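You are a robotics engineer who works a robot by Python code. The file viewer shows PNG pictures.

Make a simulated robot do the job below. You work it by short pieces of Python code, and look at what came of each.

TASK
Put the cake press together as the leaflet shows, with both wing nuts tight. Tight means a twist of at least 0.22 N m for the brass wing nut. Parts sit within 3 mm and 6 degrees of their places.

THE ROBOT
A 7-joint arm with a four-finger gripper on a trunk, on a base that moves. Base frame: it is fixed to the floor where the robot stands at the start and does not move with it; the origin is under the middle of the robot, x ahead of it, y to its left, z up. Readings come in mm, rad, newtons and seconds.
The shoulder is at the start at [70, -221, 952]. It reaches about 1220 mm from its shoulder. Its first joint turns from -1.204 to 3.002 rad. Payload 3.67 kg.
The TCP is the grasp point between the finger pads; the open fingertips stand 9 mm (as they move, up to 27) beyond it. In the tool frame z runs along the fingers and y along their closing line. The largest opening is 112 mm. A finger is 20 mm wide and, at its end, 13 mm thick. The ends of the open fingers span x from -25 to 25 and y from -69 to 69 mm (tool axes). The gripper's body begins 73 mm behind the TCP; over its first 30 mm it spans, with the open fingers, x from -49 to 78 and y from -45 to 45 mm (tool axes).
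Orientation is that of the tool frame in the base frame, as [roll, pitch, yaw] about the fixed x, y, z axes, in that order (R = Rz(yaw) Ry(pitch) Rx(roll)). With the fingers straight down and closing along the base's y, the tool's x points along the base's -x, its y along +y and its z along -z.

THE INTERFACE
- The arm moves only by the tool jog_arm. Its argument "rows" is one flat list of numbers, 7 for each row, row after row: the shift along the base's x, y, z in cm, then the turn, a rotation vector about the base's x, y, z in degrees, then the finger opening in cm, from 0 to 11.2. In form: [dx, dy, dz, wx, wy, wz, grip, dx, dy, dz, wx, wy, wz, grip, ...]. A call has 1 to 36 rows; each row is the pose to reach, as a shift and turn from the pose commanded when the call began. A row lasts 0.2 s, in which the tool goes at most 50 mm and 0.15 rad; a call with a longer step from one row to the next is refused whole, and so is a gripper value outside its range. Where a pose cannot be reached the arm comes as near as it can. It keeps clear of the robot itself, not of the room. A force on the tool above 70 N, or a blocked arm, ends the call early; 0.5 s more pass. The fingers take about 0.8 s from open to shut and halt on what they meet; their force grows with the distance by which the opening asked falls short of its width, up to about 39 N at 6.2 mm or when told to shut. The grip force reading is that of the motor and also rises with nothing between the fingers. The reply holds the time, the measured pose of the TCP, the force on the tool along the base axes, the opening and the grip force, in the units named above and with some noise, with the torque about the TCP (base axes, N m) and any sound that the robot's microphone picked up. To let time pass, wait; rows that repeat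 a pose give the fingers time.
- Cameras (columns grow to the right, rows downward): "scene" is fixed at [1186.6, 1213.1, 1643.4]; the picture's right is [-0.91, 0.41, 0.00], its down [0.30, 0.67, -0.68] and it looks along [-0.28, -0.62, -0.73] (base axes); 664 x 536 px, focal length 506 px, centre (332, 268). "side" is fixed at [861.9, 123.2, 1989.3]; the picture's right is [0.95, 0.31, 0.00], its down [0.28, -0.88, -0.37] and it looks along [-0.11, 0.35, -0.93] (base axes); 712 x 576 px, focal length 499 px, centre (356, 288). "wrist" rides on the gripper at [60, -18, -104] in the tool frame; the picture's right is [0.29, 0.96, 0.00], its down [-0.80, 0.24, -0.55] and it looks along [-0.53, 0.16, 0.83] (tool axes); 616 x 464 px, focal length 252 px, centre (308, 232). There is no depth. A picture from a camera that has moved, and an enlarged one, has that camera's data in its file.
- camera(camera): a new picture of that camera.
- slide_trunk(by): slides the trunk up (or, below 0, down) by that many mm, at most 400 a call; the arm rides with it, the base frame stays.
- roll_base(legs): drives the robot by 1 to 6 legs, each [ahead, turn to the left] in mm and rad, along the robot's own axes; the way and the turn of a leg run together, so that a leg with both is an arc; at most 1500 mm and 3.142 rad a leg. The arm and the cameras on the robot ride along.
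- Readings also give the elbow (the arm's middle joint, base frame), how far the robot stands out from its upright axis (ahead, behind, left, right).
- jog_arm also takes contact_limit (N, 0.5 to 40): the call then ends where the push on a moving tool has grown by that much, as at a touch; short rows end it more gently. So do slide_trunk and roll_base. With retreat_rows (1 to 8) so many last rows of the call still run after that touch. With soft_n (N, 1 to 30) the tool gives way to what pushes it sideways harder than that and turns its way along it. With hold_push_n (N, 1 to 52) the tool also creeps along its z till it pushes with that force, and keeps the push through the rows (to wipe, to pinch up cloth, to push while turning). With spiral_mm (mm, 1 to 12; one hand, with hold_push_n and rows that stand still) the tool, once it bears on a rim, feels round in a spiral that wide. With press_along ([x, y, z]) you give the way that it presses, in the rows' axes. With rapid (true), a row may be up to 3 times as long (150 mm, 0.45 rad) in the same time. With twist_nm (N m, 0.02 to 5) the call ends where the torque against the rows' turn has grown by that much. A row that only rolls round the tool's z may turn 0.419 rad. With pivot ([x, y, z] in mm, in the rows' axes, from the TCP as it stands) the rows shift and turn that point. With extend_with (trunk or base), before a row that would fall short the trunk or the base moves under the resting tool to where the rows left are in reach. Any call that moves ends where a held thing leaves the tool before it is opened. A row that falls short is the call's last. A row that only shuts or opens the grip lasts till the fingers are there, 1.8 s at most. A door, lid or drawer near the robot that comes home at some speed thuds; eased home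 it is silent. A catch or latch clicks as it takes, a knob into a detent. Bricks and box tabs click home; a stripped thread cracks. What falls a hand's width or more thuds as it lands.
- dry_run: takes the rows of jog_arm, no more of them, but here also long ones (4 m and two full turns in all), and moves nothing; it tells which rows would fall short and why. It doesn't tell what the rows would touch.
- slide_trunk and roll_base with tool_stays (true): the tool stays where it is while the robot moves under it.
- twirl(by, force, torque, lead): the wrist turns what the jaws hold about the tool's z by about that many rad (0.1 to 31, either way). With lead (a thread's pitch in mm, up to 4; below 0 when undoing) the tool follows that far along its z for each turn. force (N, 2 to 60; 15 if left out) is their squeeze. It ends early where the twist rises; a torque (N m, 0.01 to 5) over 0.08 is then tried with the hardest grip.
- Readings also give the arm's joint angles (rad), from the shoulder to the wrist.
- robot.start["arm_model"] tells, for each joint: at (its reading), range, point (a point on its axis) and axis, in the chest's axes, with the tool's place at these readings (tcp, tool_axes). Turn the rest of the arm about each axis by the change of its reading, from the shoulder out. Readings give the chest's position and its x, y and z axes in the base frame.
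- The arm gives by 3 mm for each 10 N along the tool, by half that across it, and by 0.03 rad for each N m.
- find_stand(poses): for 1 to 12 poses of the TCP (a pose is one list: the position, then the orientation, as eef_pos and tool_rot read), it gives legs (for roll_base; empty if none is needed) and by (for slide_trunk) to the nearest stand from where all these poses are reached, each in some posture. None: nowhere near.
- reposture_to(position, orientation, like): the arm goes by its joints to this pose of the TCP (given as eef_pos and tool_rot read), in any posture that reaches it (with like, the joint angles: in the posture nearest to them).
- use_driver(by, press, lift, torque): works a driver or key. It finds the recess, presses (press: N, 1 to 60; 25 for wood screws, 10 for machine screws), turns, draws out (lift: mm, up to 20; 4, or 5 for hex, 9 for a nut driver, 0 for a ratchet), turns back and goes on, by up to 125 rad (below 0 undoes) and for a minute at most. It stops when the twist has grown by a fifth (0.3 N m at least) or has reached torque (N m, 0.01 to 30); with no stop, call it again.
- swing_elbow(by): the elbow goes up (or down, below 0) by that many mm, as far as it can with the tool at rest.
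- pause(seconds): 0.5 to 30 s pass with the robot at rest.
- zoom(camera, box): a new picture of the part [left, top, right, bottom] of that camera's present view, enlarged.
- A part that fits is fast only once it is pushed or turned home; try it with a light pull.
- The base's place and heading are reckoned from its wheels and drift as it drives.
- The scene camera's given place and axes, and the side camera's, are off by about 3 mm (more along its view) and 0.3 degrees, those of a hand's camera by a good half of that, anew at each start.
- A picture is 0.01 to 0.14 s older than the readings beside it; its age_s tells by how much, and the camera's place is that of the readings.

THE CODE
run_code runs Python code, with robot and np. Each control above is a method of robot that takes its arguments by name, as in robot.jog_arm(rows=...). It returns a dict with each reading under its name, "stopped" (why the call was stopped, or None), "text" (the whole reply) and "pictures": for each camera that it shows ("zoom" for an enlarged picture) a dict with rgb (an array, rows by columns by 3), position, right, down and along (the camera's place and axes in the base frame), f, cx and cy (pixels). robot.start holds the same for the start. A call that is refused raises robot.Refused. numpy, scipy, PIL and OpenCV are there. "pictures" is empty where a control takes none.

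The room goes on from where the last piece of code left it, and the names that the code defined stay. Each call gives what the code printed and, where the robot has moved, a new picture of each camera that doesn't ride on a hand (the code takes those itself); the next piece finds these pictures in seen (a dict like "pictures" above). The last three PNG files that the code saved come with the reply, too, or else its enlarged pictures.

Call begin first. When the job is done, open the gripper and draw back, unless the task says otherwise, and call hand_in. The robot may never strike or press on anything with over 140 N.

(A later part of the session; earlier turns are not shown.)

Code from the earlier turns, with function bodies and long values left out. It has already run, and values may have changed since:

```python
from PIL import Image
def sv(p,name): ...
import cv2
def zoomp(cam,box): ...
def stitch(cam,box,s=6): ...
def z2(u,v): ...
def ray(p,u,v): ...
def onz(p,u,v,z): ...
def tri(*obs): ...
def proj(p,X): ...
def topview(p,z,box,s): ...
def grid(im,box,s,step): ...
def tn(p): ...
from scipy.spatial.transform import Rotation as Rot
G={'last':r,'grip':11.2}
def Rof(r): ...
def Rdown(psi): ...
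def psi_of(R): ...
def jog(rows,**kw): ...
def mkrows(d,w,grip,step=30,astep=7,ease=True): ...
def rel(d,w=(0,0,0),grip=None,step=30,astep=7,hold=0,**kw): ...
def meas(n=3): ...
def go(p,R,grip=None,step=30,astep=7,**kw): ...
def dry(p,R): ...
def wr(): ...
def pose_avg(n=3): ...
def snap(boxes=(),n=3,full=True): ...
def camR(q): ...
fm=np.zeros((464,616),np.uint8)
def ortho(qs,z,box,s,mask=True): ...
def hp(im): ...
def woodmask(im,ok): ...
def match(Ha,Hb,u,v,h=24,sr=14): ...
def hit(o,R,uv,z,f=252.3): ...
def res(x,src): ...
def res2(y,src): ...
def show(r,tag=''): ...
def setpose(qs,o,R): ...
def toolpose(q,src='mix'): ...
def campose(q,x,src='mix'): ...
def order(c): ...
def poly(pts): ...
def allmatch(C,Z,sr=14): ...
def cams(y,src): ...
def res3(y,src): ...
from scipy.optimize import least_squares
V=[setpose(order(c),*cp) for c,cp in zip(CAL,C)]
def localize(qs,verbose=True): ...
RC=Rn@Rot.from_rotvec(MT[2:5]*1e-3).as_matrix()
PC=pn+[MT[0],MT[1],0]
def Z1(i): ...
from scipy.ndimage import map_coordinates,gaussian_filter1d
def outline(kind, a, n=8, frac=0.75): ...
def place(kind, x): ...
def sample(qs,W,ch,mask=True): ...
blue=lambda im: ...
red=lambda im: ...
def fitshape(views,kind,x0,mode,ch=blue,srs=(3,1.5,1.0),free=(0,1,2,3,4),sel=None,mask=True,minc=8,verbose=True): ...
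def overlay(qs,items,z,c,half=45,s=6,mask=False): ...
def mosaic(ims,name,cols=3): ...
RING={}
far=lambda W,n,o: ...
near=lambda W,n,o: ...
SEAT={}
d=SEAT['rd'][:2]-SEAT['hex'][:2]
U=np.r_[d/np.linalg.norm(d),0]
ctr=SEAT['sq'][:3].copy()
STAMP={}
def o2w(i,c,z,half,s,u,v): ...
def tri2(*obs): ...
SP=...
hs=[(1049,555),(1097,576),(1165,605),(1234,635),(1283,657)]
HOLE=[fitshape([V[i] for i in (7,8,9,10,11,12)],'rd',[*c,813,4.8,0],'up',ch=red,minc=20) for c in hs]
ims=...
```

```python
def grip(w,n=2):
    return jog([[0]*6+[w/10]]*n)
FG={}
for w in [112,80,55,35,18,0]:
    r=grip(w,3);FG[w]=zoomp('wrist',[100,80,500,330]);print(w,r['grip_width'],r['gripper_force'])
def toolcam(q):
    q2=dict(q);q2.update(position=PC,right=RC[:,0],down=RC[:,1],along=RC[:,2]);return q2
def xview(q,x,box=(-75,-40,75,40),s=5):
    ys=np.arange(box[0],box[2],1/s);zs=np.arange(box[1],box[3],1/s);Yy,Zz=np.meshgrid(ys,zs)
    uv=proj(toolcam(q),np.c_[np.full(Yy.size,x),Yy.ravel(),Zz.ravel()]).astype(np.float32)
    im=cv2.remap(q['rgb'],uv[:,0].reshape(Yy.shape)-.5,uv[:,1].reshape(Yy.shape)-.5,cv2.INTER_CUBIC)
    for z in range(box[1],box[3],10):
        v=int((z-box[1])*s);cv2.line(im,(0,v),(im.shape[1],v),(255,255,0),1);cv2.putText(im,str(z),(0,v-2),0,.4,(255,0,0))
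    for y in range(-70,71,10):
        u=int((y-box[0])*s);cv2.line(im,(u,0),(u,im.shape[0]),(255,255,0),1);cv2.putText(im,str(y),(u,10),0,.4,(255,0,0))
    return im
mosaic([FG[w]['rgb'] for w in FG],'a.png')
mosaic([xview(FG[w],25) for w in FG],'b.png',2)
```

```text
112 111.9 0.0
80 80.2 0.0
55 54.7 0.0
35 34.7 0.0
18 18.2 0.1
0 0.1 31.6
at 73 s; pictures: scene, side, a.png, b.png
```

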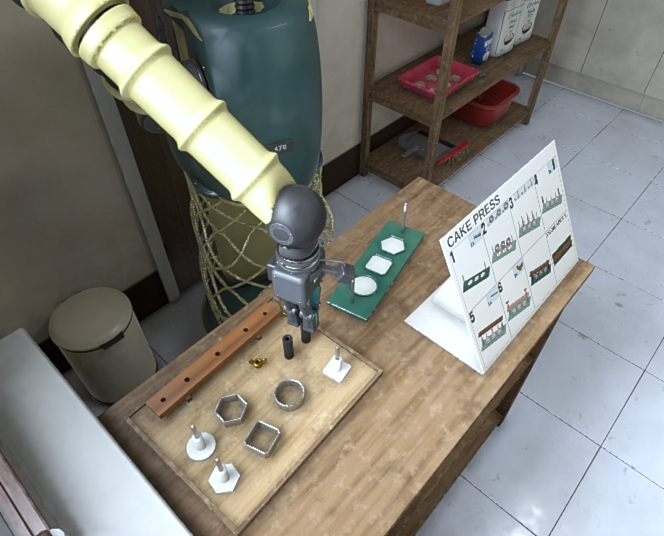

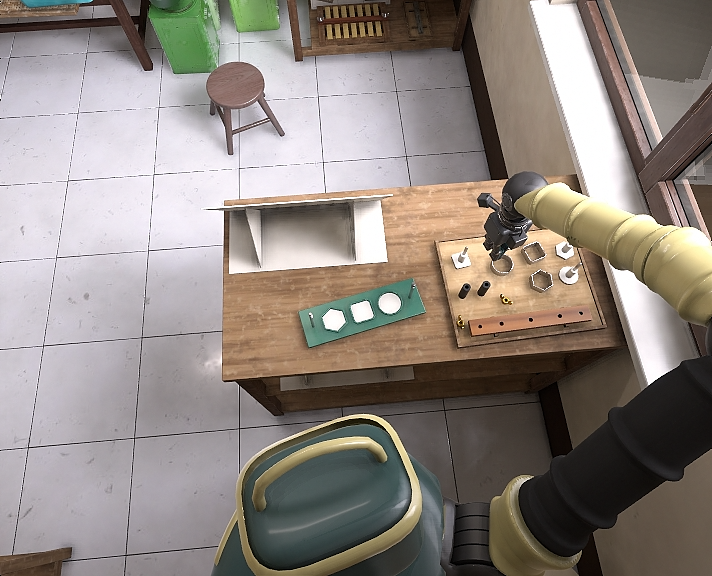

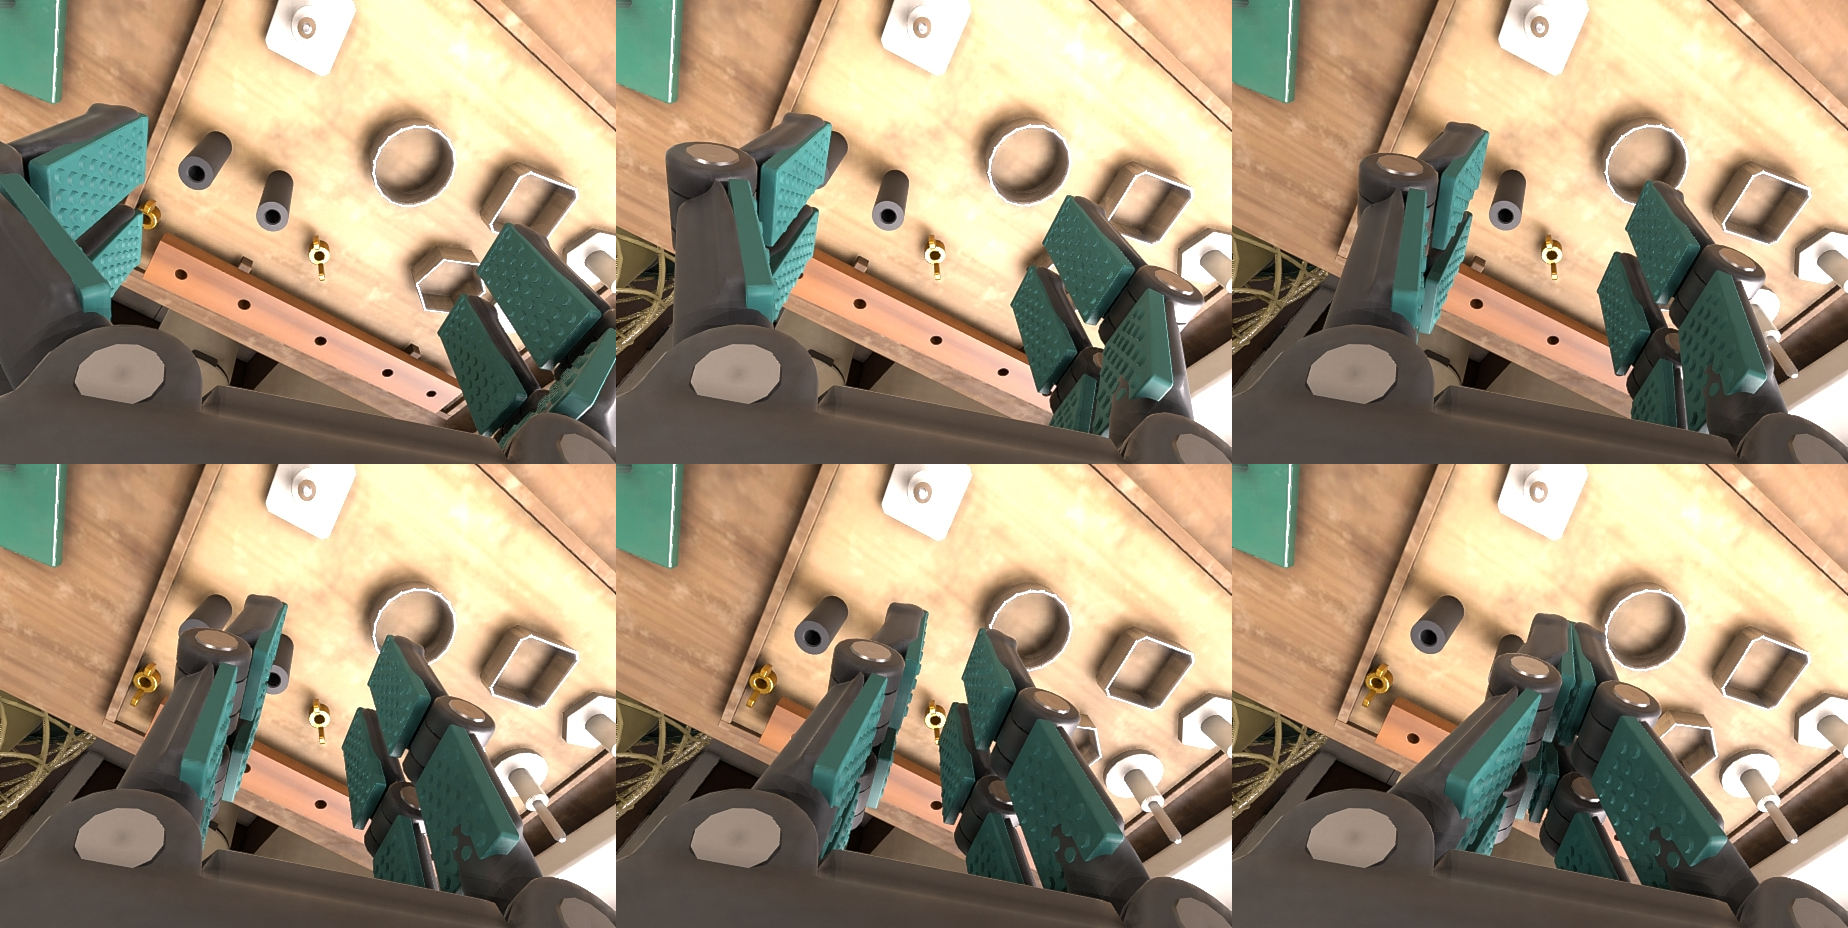

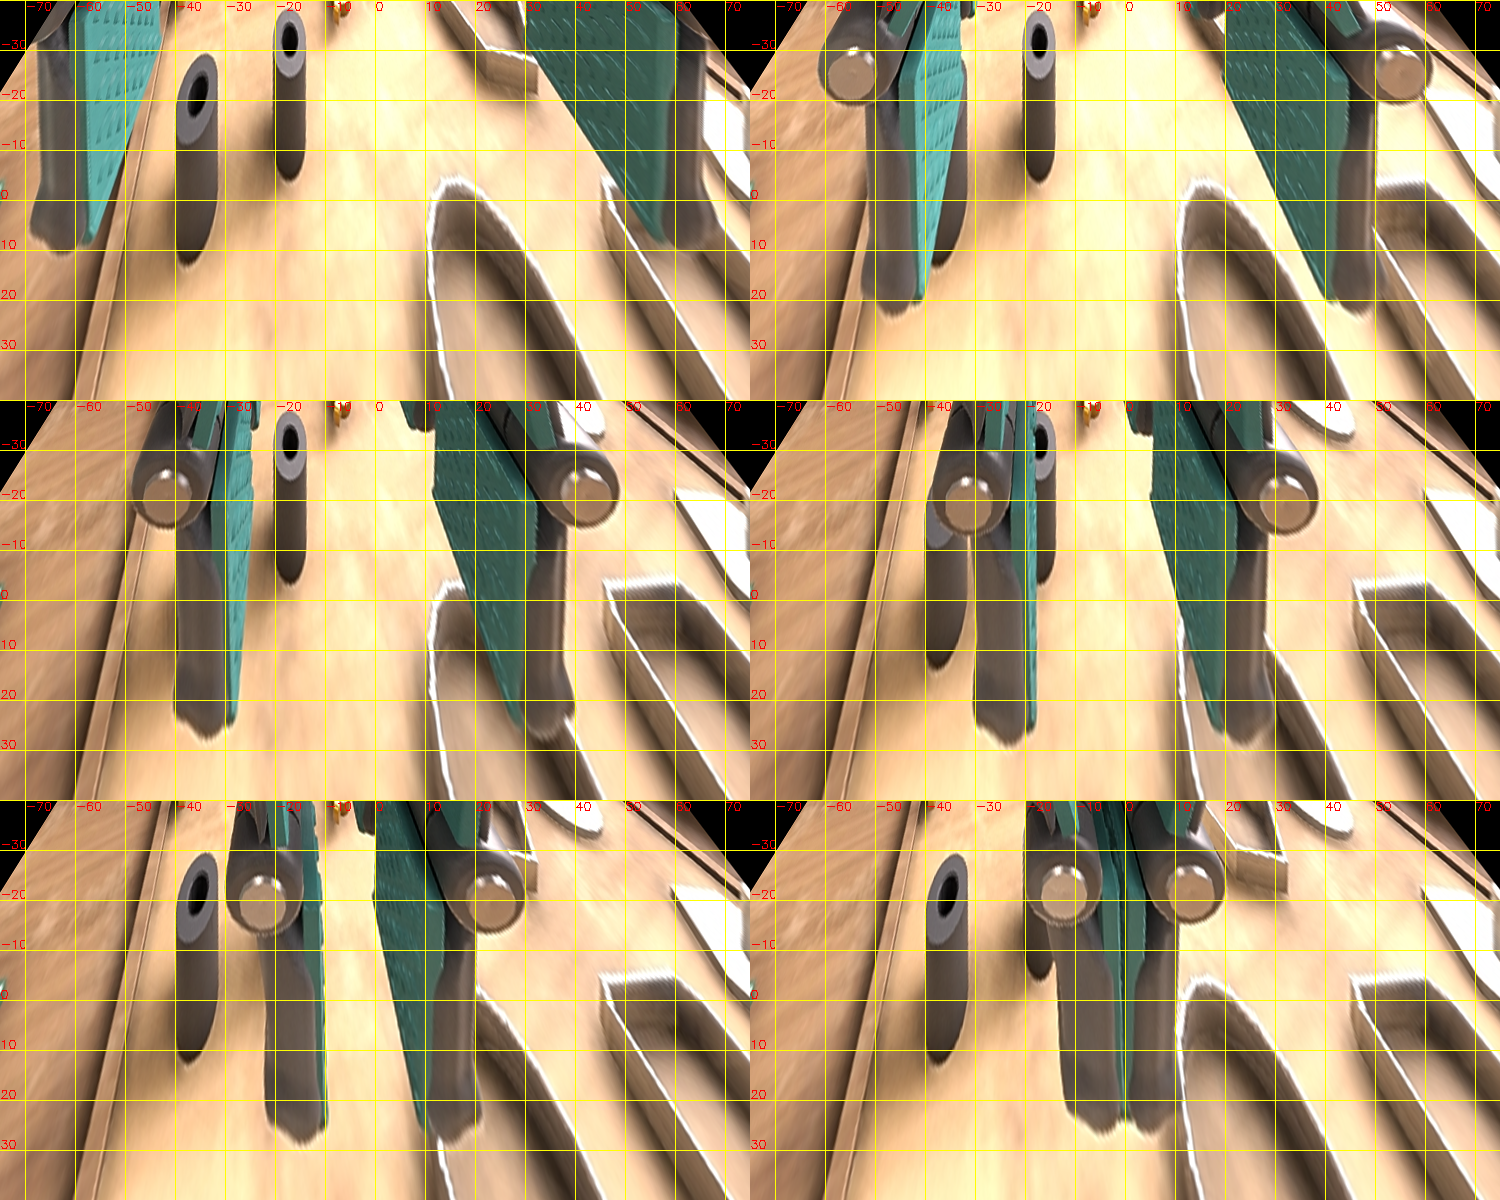

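```python
grip(20)
r=go([1000,895,940],-200);show(r)
r=go([1000,895,818],-200);show(r)
v=localize(snap([[154,0,462,232]],n=1),True);print(v[0]['p'])
r=rel([0,0,-20],step=1,contact_limit=3);show(r);print(r['text'])
r=robot.pause(seconds=0.6);show(r)
r=rel([0,0,130]);show(r)
```

```text
t 76.3 p [1000.7  896.   940.3] psi 160.14 z [ 0.004 -0.002] F [0.4, -0.4, 0.0] M [0.0, 0.0, -0.01] w 19.9 gf 0.0 q [ 2.19  0.3   0.63  1.35  2.39  1.14 -0.65] el [1318.    3. 1338.] 
 t 78.3 p [999.7 896.  816.9] psi 159.91 z [ 0.002 -0.001] F [-0.3, -0.9, -0.1] M [0.01, -0.03, 0.0] w 19.9 gf 0.0 q [ 2.06  0.28  0.59  1.37  2.34  0.98 -0.62] el [1320.  -29. 1287.] 
loc n 28 d [ 0.84 -0.5   0.54 -0.1  -0.14  0.31] res 0.05
[999.85  895.905 818.237]
 t 82.3 p [998.8 895.7 808.1] psi 159.91 z [-0.    -0.001] F [0.0, -0.4, 1.0] M [0.0, -0.03, -0.03] w 19.9 gf 0.1 q [ 2.05  0.28  0.59  1.36  2.33  0.97 -0.62] el [1322.  -31. 1280.] STOP:stopped in row 14: the force on the tool changed by as much as was asked; the commanded pose now lies on the row's line, as far along as the tool got
time_s: 82.3
eef_pos: [998.8, 895.7, 808.1]
tool_rot: [-3.141, 0.0, 2.791]
ft_force: [0.0, -0.4, 1.0]
torque: [0.0, -0.03, -0.03]
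grip_width: 19.9
gripper_force: 0.1
joint angles: [2.049, 0.276, 0.588, 1.365, 2.33, 0.974, -0.621]
elbow: [1207.8, 538.5, 1280.2]
joints allow a turn about the tool's z of: [3.84, -2.443]
trunk travel left (down, up): [-521.0, 319.0]
robot x, y, heading: [866.8, 8.0, 1.57]
stands out: [955.0, 280.0, 300.0, 437.0]
chest position: [864.6, 9.6, 1074.2]
chest axes: [[0.002, 1.0, -0.0002], [-1.0, 0.002, 0.0003], [0.0003, 0.0002, 1.0]]
stopped in row 14: the force on the tool changed by as much as was asked; the commanded pose now lies on the row's line, as far along as the tool got
 t 82.9 p [998.8 895.7 808.1] psi 159.91 z [-0.    -0.001] F [-0.2, -0.6, 0.2] M [-0.01, 0.04, -0.01] w 19.9 gf 0.1 q [ 2.05  0.28  0.59  1.36  2.33  0.97 -0.62] el [1322.  -31. 1280.] 
 t 84.7 p [998.2 894.4 939.6] psi 159.97 z [0.003 0.003] F [-0.2, 0.5, -0.5] M [0.02, 0.01, -0.02] w 19.9 gf 0.0 q [ 2.19  0.3   0.64  1.36  2.37  1.14 -0.64] el [1322.    3. 1338.]
at 85 s; pictures: scene, side, 176_zoom.png
```

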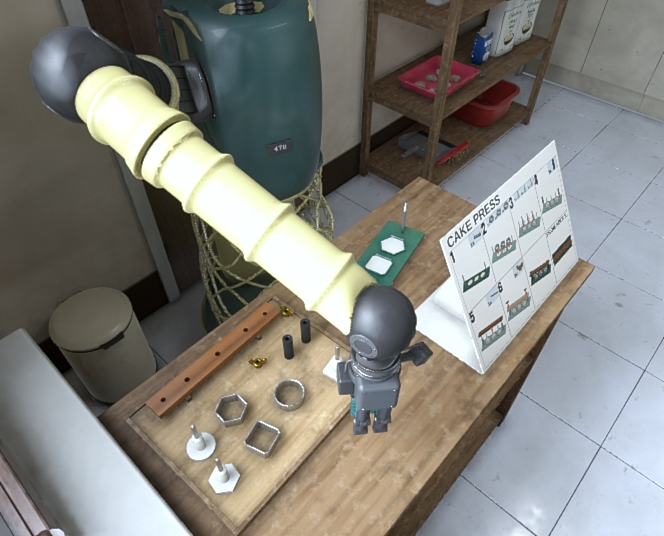

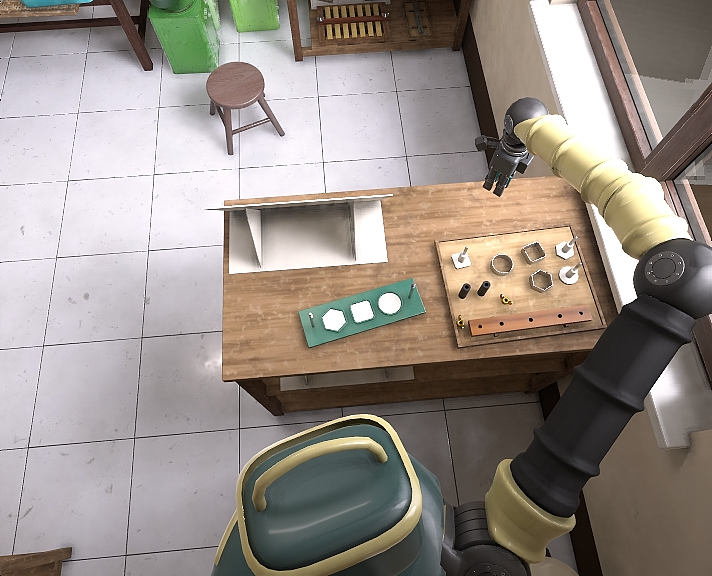

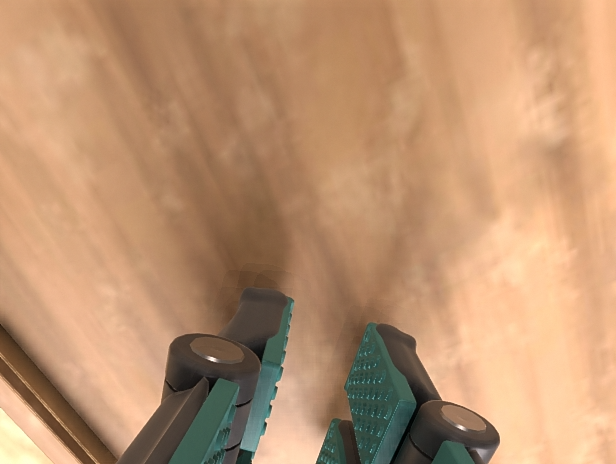

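```python
def look(extra=(),verbose=False):
    jog([[0]*6+[G['grip']]])
    r=G['last'];p=np.array(r['eef_pos'],float);R=Rof(r)
    out=[wr()]+[zoomp('wrist',[float(x) for x in b]) for b in [[0,0,308,232],[308,0,616,232],[154,40,462,272],*extra]]
    for q in out:q['tp']=p;q['tR']=R
    v=localize(out,verbose);G['v']=v
    return v
def err(v,p,R):
    return np.array(p,float)-v[0]['p'],Rot.from_matrix(R@v[0]['R'].T).as_rotvec(degrees=True)
def servo(p,R,tol=0.25,atol=0.12,it=4,verbose=True,extra=()):
    if np.isscalar(R): R=Rdown(R)
    for i in range(it+1):
        v=look(extra);d,w=err(v,p,R)
        if verbose: print('  servo',np.round(d,2),np.round(w,2))
        if (np.abs(d[:2]).max()<tol and abs(d[2])<2*tol and np.abs(w).max()<atol) or i==it: break
        r=rel(d,w,step=5,astep=2,hold=1)
        if r['stopped']: show(r);break
    return v
def intool(v):
    return [toolcam(q) for q in v]
c=RING['rd']
r=go([c[0],c[1],930],-146.5,grip=74);show(r)
r=go([c[0],c[1],850],-146.5);show(r)
v=servo([c[0],c[1],850],-146.5)
x=fitshape([v],'rd',c,'ridge',free=(0,1),mask=False)
mosaic([v[0]['rgb'],overlay(v,[place('rd',x)[0]],x[2],x[:2])],'a.png',2)
```

```text
t 87.2 p [1073.4  741.6  928.1] psi -146.51 z [-0.007 -0.002] F [1.0, -0.6, -0.3] M [-0.03, 0.06, -0.02] w 73.9 gf 0.0 q [ 2.32  0.62  0.68  1.83  2.11  1.1  -1.35] el [1422.  143. 1351.] 
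 t 88.8 p [1070.9  742.8  849.6] psi -146.62 z [-0.001  0.001] F [0.2, 0.6, 0.2] M [0.03, 0.0, 0.0] w 73.9 gf 0.1 q [ 2.23  0.59  0.64  1.84  2.04  0.98 -1.3 ] el [1425.  112. 1323.] 
  servo [ 0.9  -0.82 -0.05] [0.05 0.37 0.09]
  servo [-0.05  0.32  0.52] [-0.2  -0.17  0.09]
  servo [-0.17 -0.18 -0.59] [-0.19 -0.12  0.11]
  servo [ 0.28 -0.71 -0.44] [ 0.1   0.27 -0.38]
  servo [-0.4   0.45  0.88] [-0.04 -0.22  0.07]
rd [1072.67  741.83  810.72   26.73    0.  ] n 48 res 0.11
at 93 s; pictures: scene, side, a.png
```

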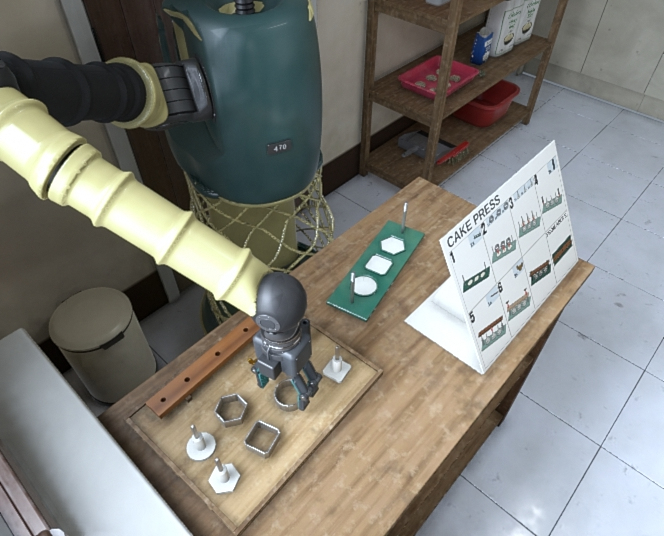

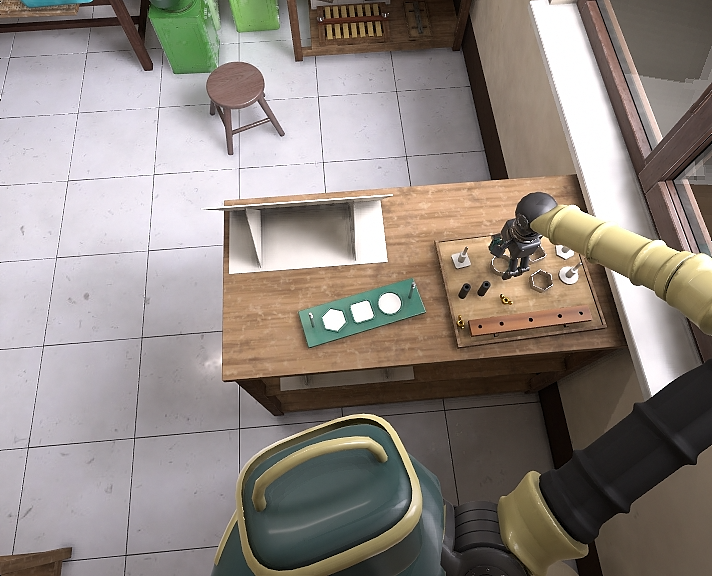

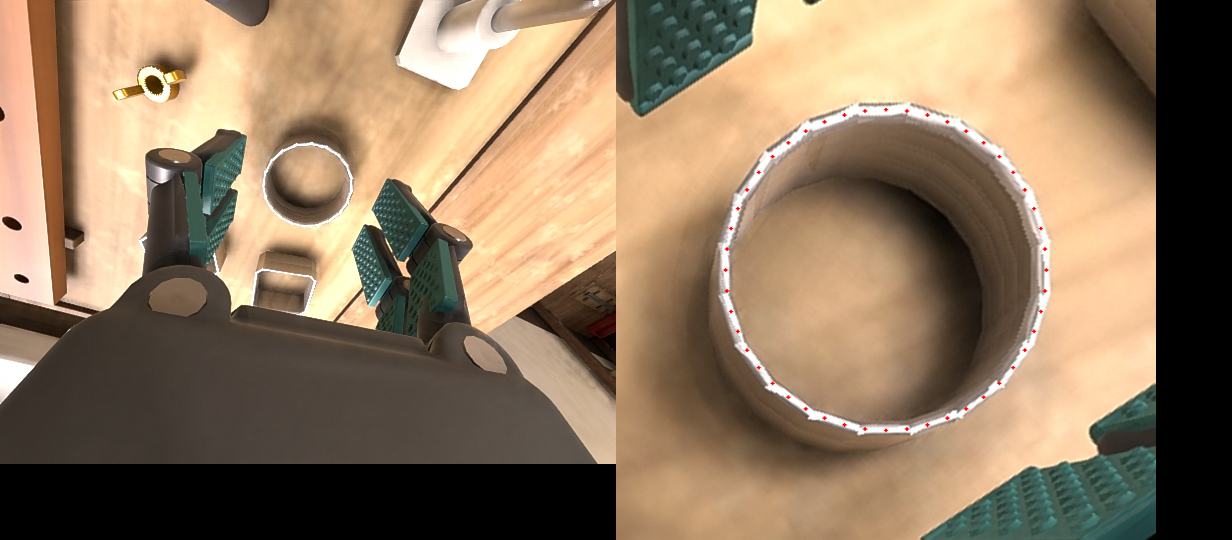

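```python
def elbow(tmax=1380):
    e=tn(np.array(G['last']['elbow']))
    if e[0]>tmax:
        r=robot.swing_elbow(by=90);G['last']=r;print('elbow',e.round(),tn(np.array(r['elbow'])).round(),r['stopped'])
def closeto(w,w0=None,n=4):
    g0=G['grip']*10
    rows=[[0]*6+[g/10] for g in np.linspace(g0,w,n+1)[1:]]
    return jog(rows+[rows[-1]]*2)
elbow()
v=look();d,w=err(v,[c[0],c[1],826],Rdown(-146.5))
r=rel(d,w,step=5,contact_limit=6);show(r)
v=servo([c[0],c[1],826],-146.5,tol=.5,atol=.3,it=2)
r=closeto(51);show(r)
v=look();print(v[0]['p'],err(v,[c[0],c[1],826],Rdown(-146.5)))
x=fitshape([v],'rd',c,'ridge',free=(0,1),mask=False)
mosaic([v[0]['rgb'],overlay(v,[place('rd',x)[0]],x[2],x[:2])],'a.png',2)
v0=v
```

```text
elbow [1427.  113. 1322.] [1313.   69. 1413.] None
 t 96.5 p [1073.6  741.7  826.6] psi -146.62 z [ 0.004 -0.003] F [0.4, -0.1, 0.4] M [-0.01, 0.02, 0.01] w 73.9 gf 0.1 q [ 2.36  0.3   0.3   1.84  2.44  0.7  -1.57] el [1313.   57. 1398.] 
  servo [-0.47 -0.12 -0.18] [0.22 0.23 0.08]
 t 99.0 p [1073.5  741.9  826.4] psi -146.62 z [ 0.003 -0.004] F [-0.4, 0.3, -0.2] M [-0.03, 0.04, 0.02] w 54.4 gf 18.8 q [ 2.35  0.31  0.3   1.84  2.44  0.7  -1.57] el [1312.   55. 1399.] 
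[1073.194  741.959  826.406] (array([-0.615, -0.231, -0.406]), array([0.29 , 0.127, 0.067]))
rd [1073.78  741.61  810.72   26.73    0.  ] n 48 res 0.11
at 99 s; pictures: scene, side, a.png
```

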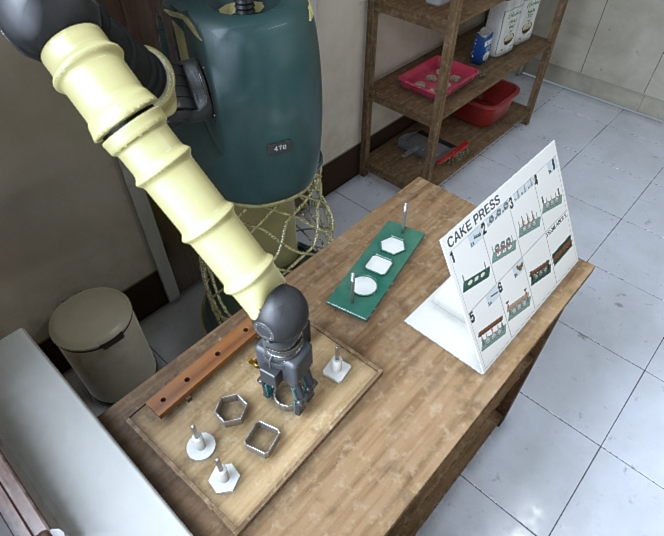

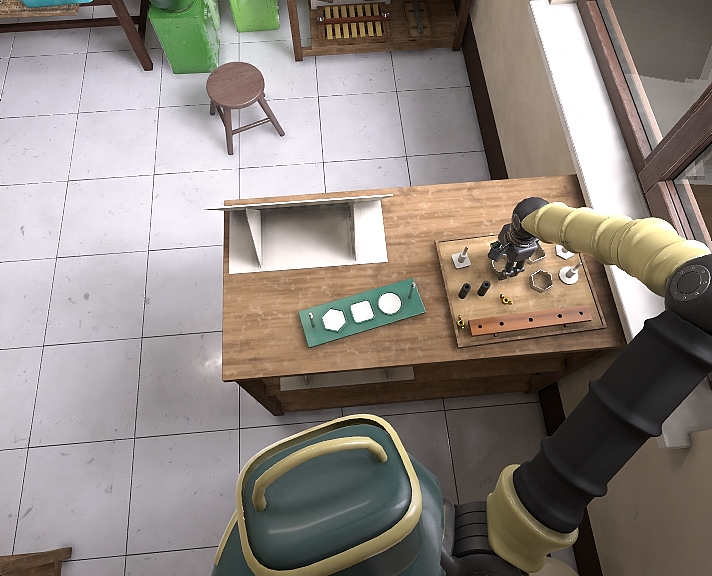

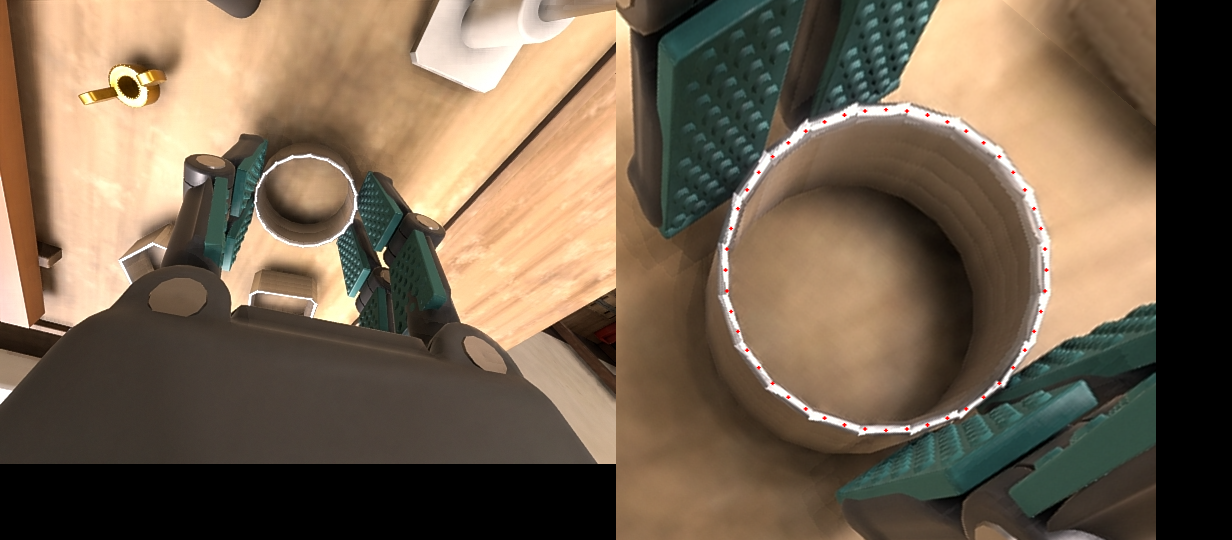

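```python
def toolfit(v,kind,x0,mode='ridge',free=(0,1,2,4),**kw):
    # fit in a frame = tool frame flipped (x, -y, -z) so that z is up; returns params in that frame
    Fm=np.diag([1.,-1,-1]);vv=setpose(v,Fm@PC,Fm@RC)
    x=fitshape([vv],kind,x0,mode,free=free,mask=False,**kw);return x,vv
FL=np.diag([1.,-1,-1])
def w2t(v,X): return FL@v[0]['R'].T@(np.array(X)-v[0]['p'])
x0=np.r_[w2t(v0,x[:3]),26.73,0];print(x0)
r=rel([0,0,20],step=5);show(r)
r=rel([0,0,105]);show(r)
s=SEAT['rd']
r=go([s[0],s[1],950],-146.5);show(r)
r=go([s[0],s[1],850],-146.5,step=15);show(r)
v=look(verbose=True);print(v[0]['p'])
xt,vv=toolfit(v,'rd',x0)
for k in ['sq','hex']: fitshape([v],k,SEAT[k],'down',ch=red,sel=far,minc=30,free=(0,1,4),mask=False)
mosaic([v[0]['rgb'],overlay(vv,[place('rd',xt)[0]],xt[2],xt[:2])],'a.png',2)
```

```text
[ -0.309   0.527 -15.694  26.73    0.   ]
 t 100.8 p [1074.   743.   846.5] psi -146.62 z [ 0.003 -0.004] F [1.1, -0.9, -0.5] M [0.01, 0.0, -0.02] w 54.4 gf 18.7 q [ 2.38  0.31  0.31  1.84  2.45  0.73 -1.58] el [1310.   64. 1408.] 
 t 102.5 p [1073.4  741.6  950.1] psi -146.62 z [ 0.003 -0.004] F [0.5, 0.0, -0.7] M [0.01, 0.03, 0.01] w 54.4 gf 19.1 q [ 2.51  0.37  0.37  1.82  2.48  0.91 -1.6 ] el [1315.  121. 1449.] 
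 t 105.5 p [817.1 560.4 948.2] psi -146.62 z [-0.003  0.   ] F [0.3, 0.4, -1.3] M [0.01, 0.02, 0.0] w 54.4 gf 19.2 q [ 2.56  0.14  0.74  2.11  2.44  0.79 -1.02] el [1195.   84. 1490.] 
 t 107.6 p [817.4 561.8 852.1] psi -146.62 z [-0.001  0.001] F [0.4, -0.5, -0.8] M [0.02, -0.01, -0.01] w 54.4 gf 18.5 q [ 2.45  0.03  0.64  2.13  2.35  0.6  -0.95] el [1162.   20. 1457.] 
loc n 18 d [ 0.38  0.11 -0.06 -0.14  0.18 -0.41] res 0.06
[817.875 560.975 852.485]
rd [  0.01   0.56 -15.08  26.73   0.  ] n 48 res 0.13
sq [756.42 519.62 792.56  24.86  33.53] n 16 res 0.03
Traceback (most recent call last):
  File "code25", line 15, in <module>
    for k in ['sq','hex']: fitshape([v],k,SEAT[k],'down',ch=red,sel=far,minc=30,free=(0,1,4),mask=False)
                           ~~~~~~~~^^^^^^^^^^^^^^^^^^^^^^^^^^^^^^^^^^^^^^^^^^^^^^^^^^^^^^^^^^^^^^^^^^^^^
  File "code18", line 45, in fitshape
    obs=np.array(obs);I=obs[:,0].astype(int)
                        ~~~^^^^^
IndexError: too many indices for array: array is 1-dimensional, but 2 were indexed
at 108 s; pictures: scene, side, 238_zoom.png, 239_zoom.png, 240_zoom.png
```

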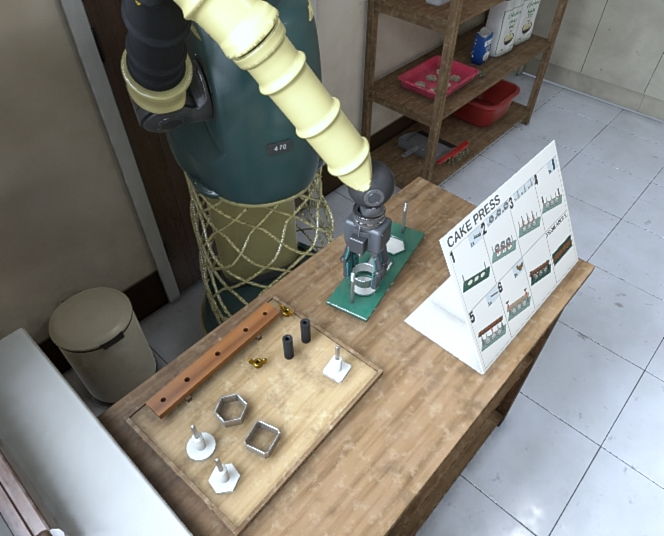

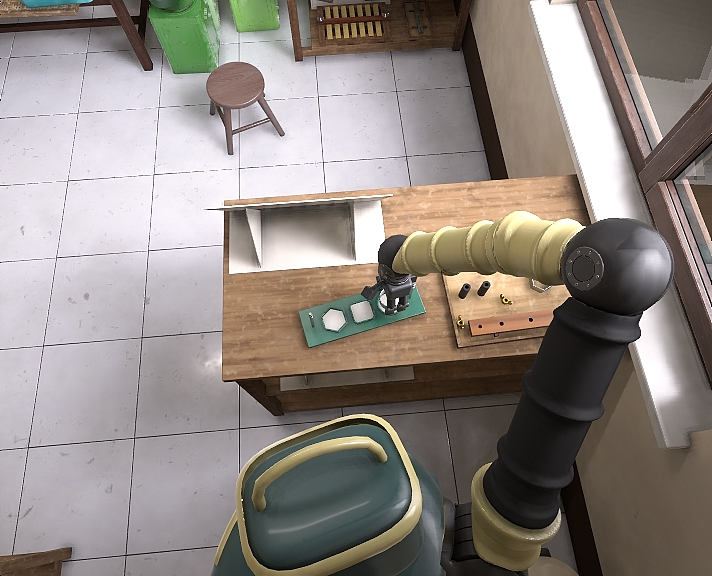

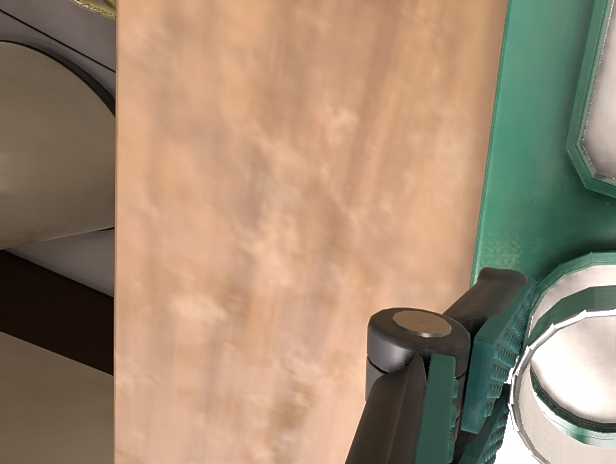

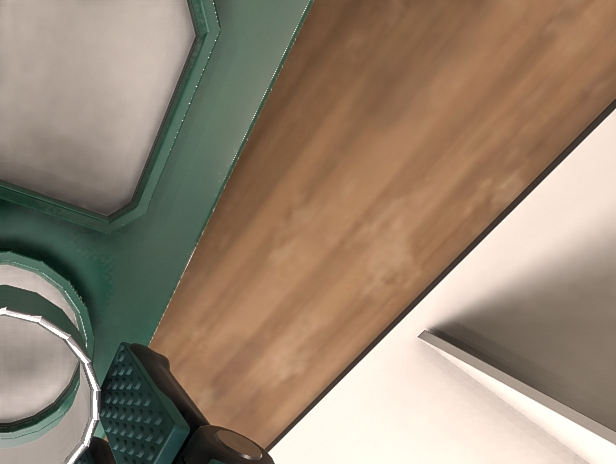

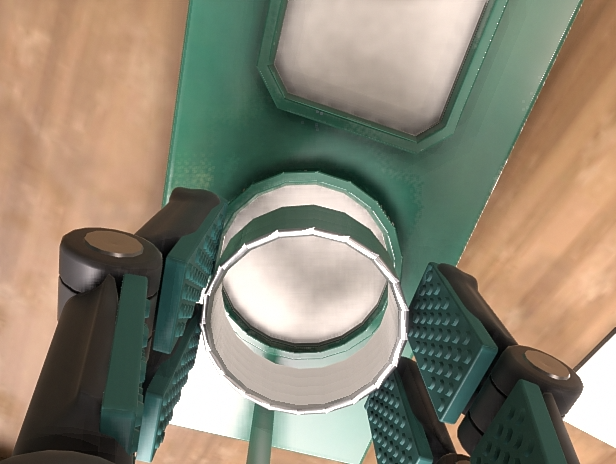

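```python
def servo(p,R,tol=0.3,atol=0.3,it=6,verbose=True,extra=(),off=(0,0,0),ztol=0.8,gain=0.75):
    # brings tool-fixed point off (flipped tool frame) to p
    if np.isscalar(R): R=Rdown(R)
    for i in range(it+1):
        v=look(extra);pt=v[0]['p']+v[0]['R']@FL@np.array(off,float)
        d=np.array(p,float)-pt;w=Rot.from_matrix(R@v[0]['R'].T).as_rotvec(degrees=True)
        if verbose: print('  servo',np.round(d,2),np.round(w,2))
        if (np.hypot(*d[:2])<tol and abs(d[2])<ztol and np.abs(w).max()<atol) or i==it: break
        g=1 if np.linalg.norm(d)>1.5 else gain
        gw=1 if np.abs(w).max()>0.6 else (0.6 if np.abs(w).max()>atol*.6 else 0)
        dd=g*d-np.cross(np.radians(gw*w),pt-v[0]['p'])
        r=rel(dd,gw*w,step=4,astep=2,hold=1,**({'contact_limit':6} if np.linalg.norm(d)>3 else {}))
        if r['stopped']: show(r);break
    G['err']=(d,w)
    return v
xt,vv=toolfit(v,'rd',x0,free=(0,1))
off=np.array([xt[0],xt[1],-37.0])
v=servo([s[0],s[1],798.5],-146.5,off=off)
print(np.hypot(*G['err'][0][:2]))
if np.hypot(*G['err'][0][:2])<0.45:
    r=rel([0,0,-8.5],step=0.7,contact_limit=4);show(r)
    v=look();print(v[0]['p']+v[0]['R']@FL@off)
sv(v[-1],'a.png')
```

```text
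rd [ -0.29   0.47 -15.69  26.73   0.  ] n 47 res 0.13
  servo [ -0.28  -0.17 -17.02] [-0.12 -0.03  0.15]
  servo [-0.49  0.67 -0.17] [-0.12 -0.03  0.21]
  servo [-0.83 -0.28  0.24] [-0.12 -0.12 -0.34]
  servo [-0.05 -0.22 -0.09] [0.07 0.18 0.03]
0.22253137537346795
 t 116.2 p [818.5 561.8 829.1] psi -146.45 z [ 0.004 -0.003] F [-0.2, 0.5, 0.4] M [-0.03, -0.01, -0.04] w 54.4 gf 18.8 q [ 2.43  0.    0.62  2.12  2.33  0.56 -0.94] el [1154.    4. 1446.] STOP:stopped in row 15: the force on the tool changed by as much as was asked; the commanded pose now lies on the row's line, as far along as the tool got
[818.653 560.747 792.363]
at 117 s; pictures: scene, side, a.png
```

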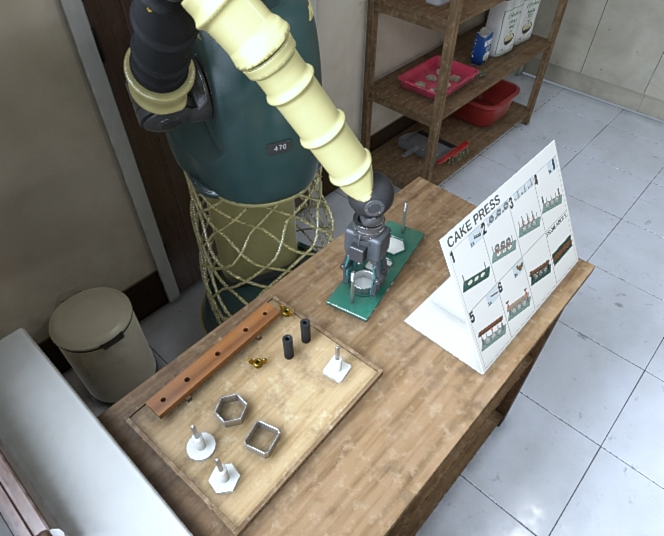

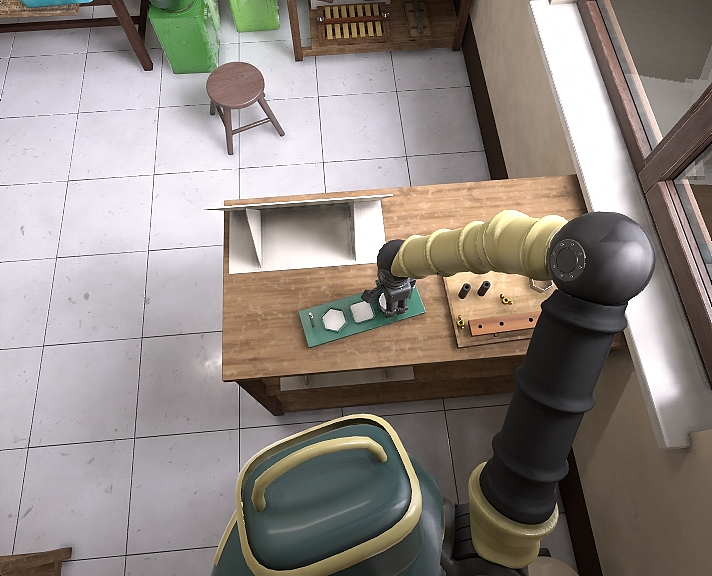

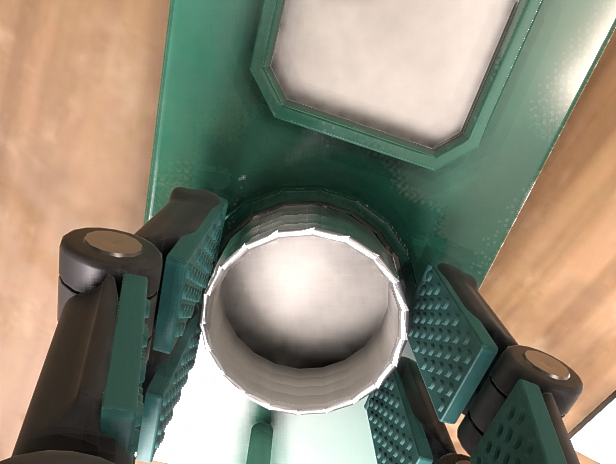

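```python
def release(w,n=3):
    g0=G['grip']*10
    rows=[[0]*6+[g/10] for g in np.linspace(g0,w,n+1)[1:]]
    return jog(rows+[rows[-1]]*2)
r=release(66);show(r)
r=rel([0,0,30],step=6);show(r)
v=look(verbose=True);x=fitshape([v],'rd',[s[0],s[1],813.5,26.73,0],'ridge',free=(0,1,2),mask=False);print(s)
im1=v[-1]['rgb']
r=go([s[0],s[1],950],-146.5);show(r)
def pickring(k,psi,wopen,wclose):
    c=RING[k]
    r=go([c[0],c[1],950],psi,grip=wopen);show(r);elbow()
    r=go([c[0],c[1],848],psi);show(r)
    v=servo([c[0],c[1],848],psi,tol=.7,atol=.4,it=3,off=(0,.5,0))
    c=fitshape([v],k,c,'ridge',free=(0,1,4),mask=False)
    v=servo([c[0],c[1],826],psi,tol=.6,atol=.3,it=3,off=(0,.5,0))
    if G['last']['stopped']: return None
    r=closeto(wclose);show(r)
    v=look();x=fitshape([v],k,c,'ridge',free=(0,1,4),mask=False)
    x0=np.r_[w2t(v,x[:3]),x[3],x[4]-psi_of(v[0]['R'])];print(x0)
    return x0
x0=pickring('sq',38.16-180,61,44.5)
mosaic([im1,G['v'][-1]['rgb']],'a.png',2)
```

```text
t 118.4 p [817.5 561.7 829.2] psi -146.45 z [ 0.003 -0.004] F [0.3, 0.6, -0.1] M [0.02, 0.05, 0.02] w 65.5 gf 0.1 q [ 2.42  0.    0.62  2.12  2.33  0.56 -0.94] el [1155.    4. 1446.] 
 t 120.1 p [817.  561.  858.4] psi -146.45 z [ 0.003 -0.004] F [-0.1, 0.3, -0.5] M [0.01, -0.02, 0.0] w 65.5 gf 0.0 q [ 2.45  0.04  0.65  2.12  2.35  0.62 -0.95] el [1173.   21. 1456.] 
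loc n 22 d [ 0.05  0.45  0.28  0.17 -0.03 -0.33] res 0.05
rd [818.47 560.56 814.05  26.73   0.  ] n 48 res 0.16
[818.036 560.567 792.495  28.505   0.   ]
 t 122.2 p [818.9 560.  951.2] psi -146.45 z [ 0.004 -0.002] F [-0.1, -1.2, 0.8] M [0.03, -0.03, 0.02] w 65.5 gf 0.1 q [ 2.55  0.14  0.74  2.1   2.43  0.8  -1.01] el [1197.   80. 1491.] 
 t 126.0 p [1145.7  800.1  946.3] psi -141.75 z [-0.004  0.007] F [0.2, 0.0, 0.1] M [0.0, 0.0, 0.0] w 60.4 gf 0.0 q [ 2.38  0.56  0.5   1.66  2.28  1.07 -1.7 ] el [1400.  137. 1376.] 
elbow [1400.  137. 1376.] [1260.   79. 1458.] None
 t 129.4 p [1147.5  798.9  848.9] psi -141.81 z [-0.  0.] F [-0.2, -0.6, 0.2] M [0.03, -0.02, -0.01] w 60.4 gf 0.2 q [ 2.34  0.38  0.27  1.68  2.48  0.8  -1.83] el [1348.   70. 1386.] 
  servo [-0.59  0.8  -1.44] [-0.05 -0.04  0.  ]
  servo [-0.3   0.1  -0.26] [-0.03 -0.07 -0.02]
sq [1147.47  799.13  810.66   23.14   38.32] n 32 res 0.06
  servo [ -0.21   0.14 -22.19] [-0.03 -0.07 -0.02]
  servo [ 0.45 -0.39  1.14] [-0.06 -0.08 -0.01]
  servo [ 0.08  0.03 -0.23] [ 0.   -0.11 -0.  ]
 t 136.4 p [1147.1  800.2  827.6] psi -141.86 z [ 0.006 -0.004] F [0.5, 0.3, 0.9] M [0.02, 0.01, 0.0] w 47.9 gf 18.7 q [ 2.3   0.38  0.27  1.67  2.46  0.78 -1.82] el [1348.   60. 1368.] 
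sq [1146.83  799.11  810.66   23.14   38.62] n 31 res 0.05
[  0.813   0.614 -15.859  23.144 180.467]
at 137 s; pictures: scene, side, a.png
```

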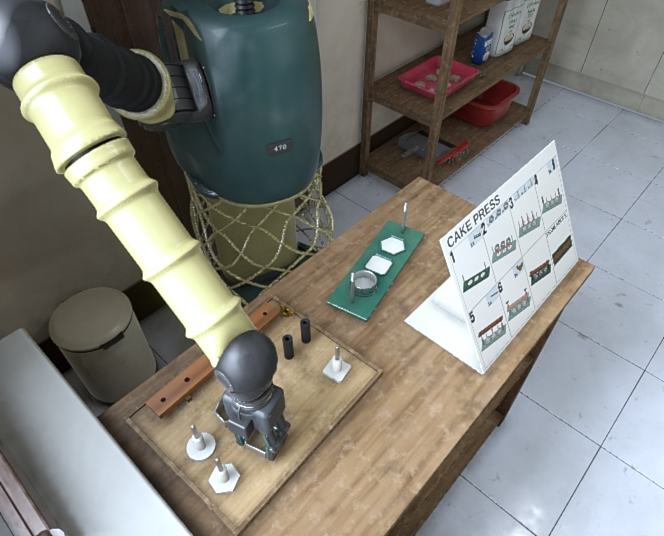

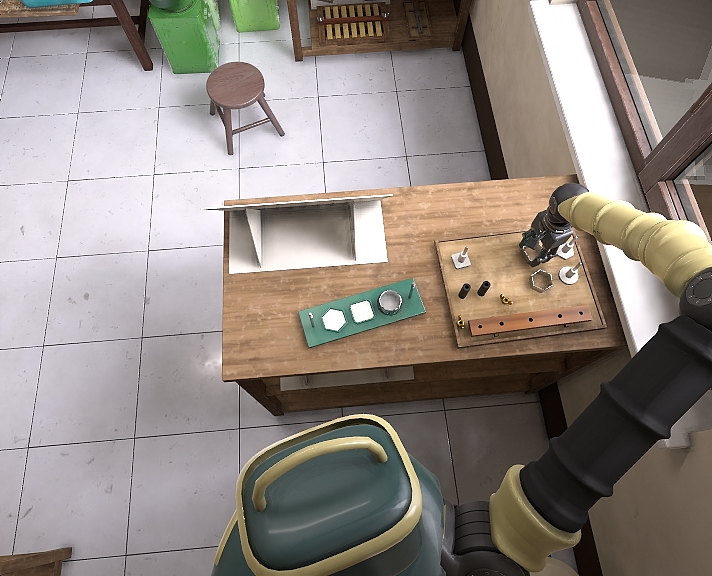

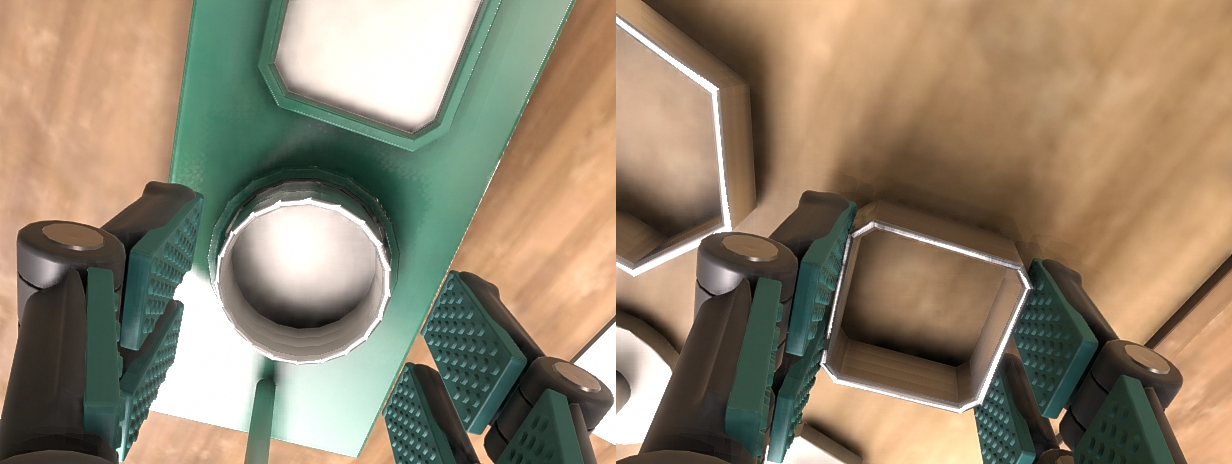

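```python
def placering(k,x0,psi0):
    s=SEAT[k];per={'sq':90,'hex':60}[k]
    r=rel([0,0,20],step=5);show(r)
    r=rel([0,0,105]);show(r)
    r=go([s[0],s[1],950],psi0);show(r)
    r=go([s[0],s[1],860],psi0,step=15);show(r)
    v=look(verbose=True)
    toolfit(v,k,x0)
    xt,vv=toolfit(v,k,x0,free=(0,1,4))
    psi=psi0+((33.53-xt[4]-psi0)+per/2)%per-per/2;print('psi',psi)
    off=np.array([xt[0],xt[1],xt[2]-21.3])
    v=servo([s[0],s[1],798.5],psi,off=off,it=8)
    if np.hypot(*G['err'][0][:2])<0.45 and not G['last']['stopped']:
        r=rel([0,0,-8.5],step=0.7,contact_limit=4);show(r)
        v=look();print('bottom',v[0]['p']+v[0]['R']@FL@off,s)
        toolfit(v,k,x0)
    return v
v=placering('sq',x0,-146.9)
sv(v[-1],'a.png')
```

```text
t 138.2 p [1147.3  798.9  847.1] psi -141.81 z [ 0.006 -0.004] F [0.3, -0.1, -0.5] M [0.0, -0.03, 0.0] w 47.9 gf 19.3 q [ 2.33  0.38  0.27  1.67  2.47  0.81 -1.82] el [1349.   71. 1381.] 
 t 140.0 p [1147.7  799.4  950. ] psi -141.86 z [ 0.005 -0.006] F [-0.5, 0.5, -1.1] M [0.0, -0.02, -0.01] w 47.9 gf 19.3 q [ 2.44  0.44  0.35  1.66  2.45  0.99 -1.81] el [1355.  122. 1413.] 
 t 144.3 p [756.9 519.5 952.5] psi -146.79 z [-0.001  0.001] F [0.0, -0.5, -0.7] M [0.0, 0.02, 0.0] w 47.9 gf 19.5 q [ 2.56  0.06  0.84  2.11  2.46  0.78 -0.9 ] el [1154.   65. 1495.] 
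 t 146.5 p [755.9 518.5 859.9] psi -147.31 z [ 0. -0.] F [-0.5, -0.5, 0.1] M [0.01, 0.02, 0.01] w 47.9 gf 19.2 q [ 2.47 -0.05  0.75  2.13  2.38  0.6  -0.82] el [1115.    9. 1461.] 
loc n 30 d [-0.29 -0.05 -0.24  0.11  0.14  0.3 ] res 0.06
sq [  1.01   0.57 -15.41  23.14 180.25] n 32 res 0.08
sq [  0.8    0.5  -15.86  23.14 180.27] n 31 res 0.07
psi -146.74063007921401
  servo [  1.46   0.74 -23.76] [-0.03 -0.02  0.54]
  servo [ 0.11 -0.23  0.48] [-0.01 -0.09  0.06]
 t 152.3 p [756.5 520.5 830.7] psi -146.73 z [ 0.002 -0.003] F [2.2, -1.3, 0.0] M [-0.07, -0.05, 0.05] w 47.9 gf 19.3 q [ 2.44 -0.09  0.71  2.12  2.35  0.55 -0.81] el [1106.   -9. 1448.] STOP:stopped in row 11: the force on the tool changed by as much as was asked; the commanded pose now lies on the row's line, as far along as the tool got
bottom [756.303 520.176 792.998] [756.327 519.667 792.563  24.86   33.547]
sq [  1.02   0.57 -15.43  23.14 180.37] n 32 res 0.07
at 153 s; pictures: scene, side, a.png
```

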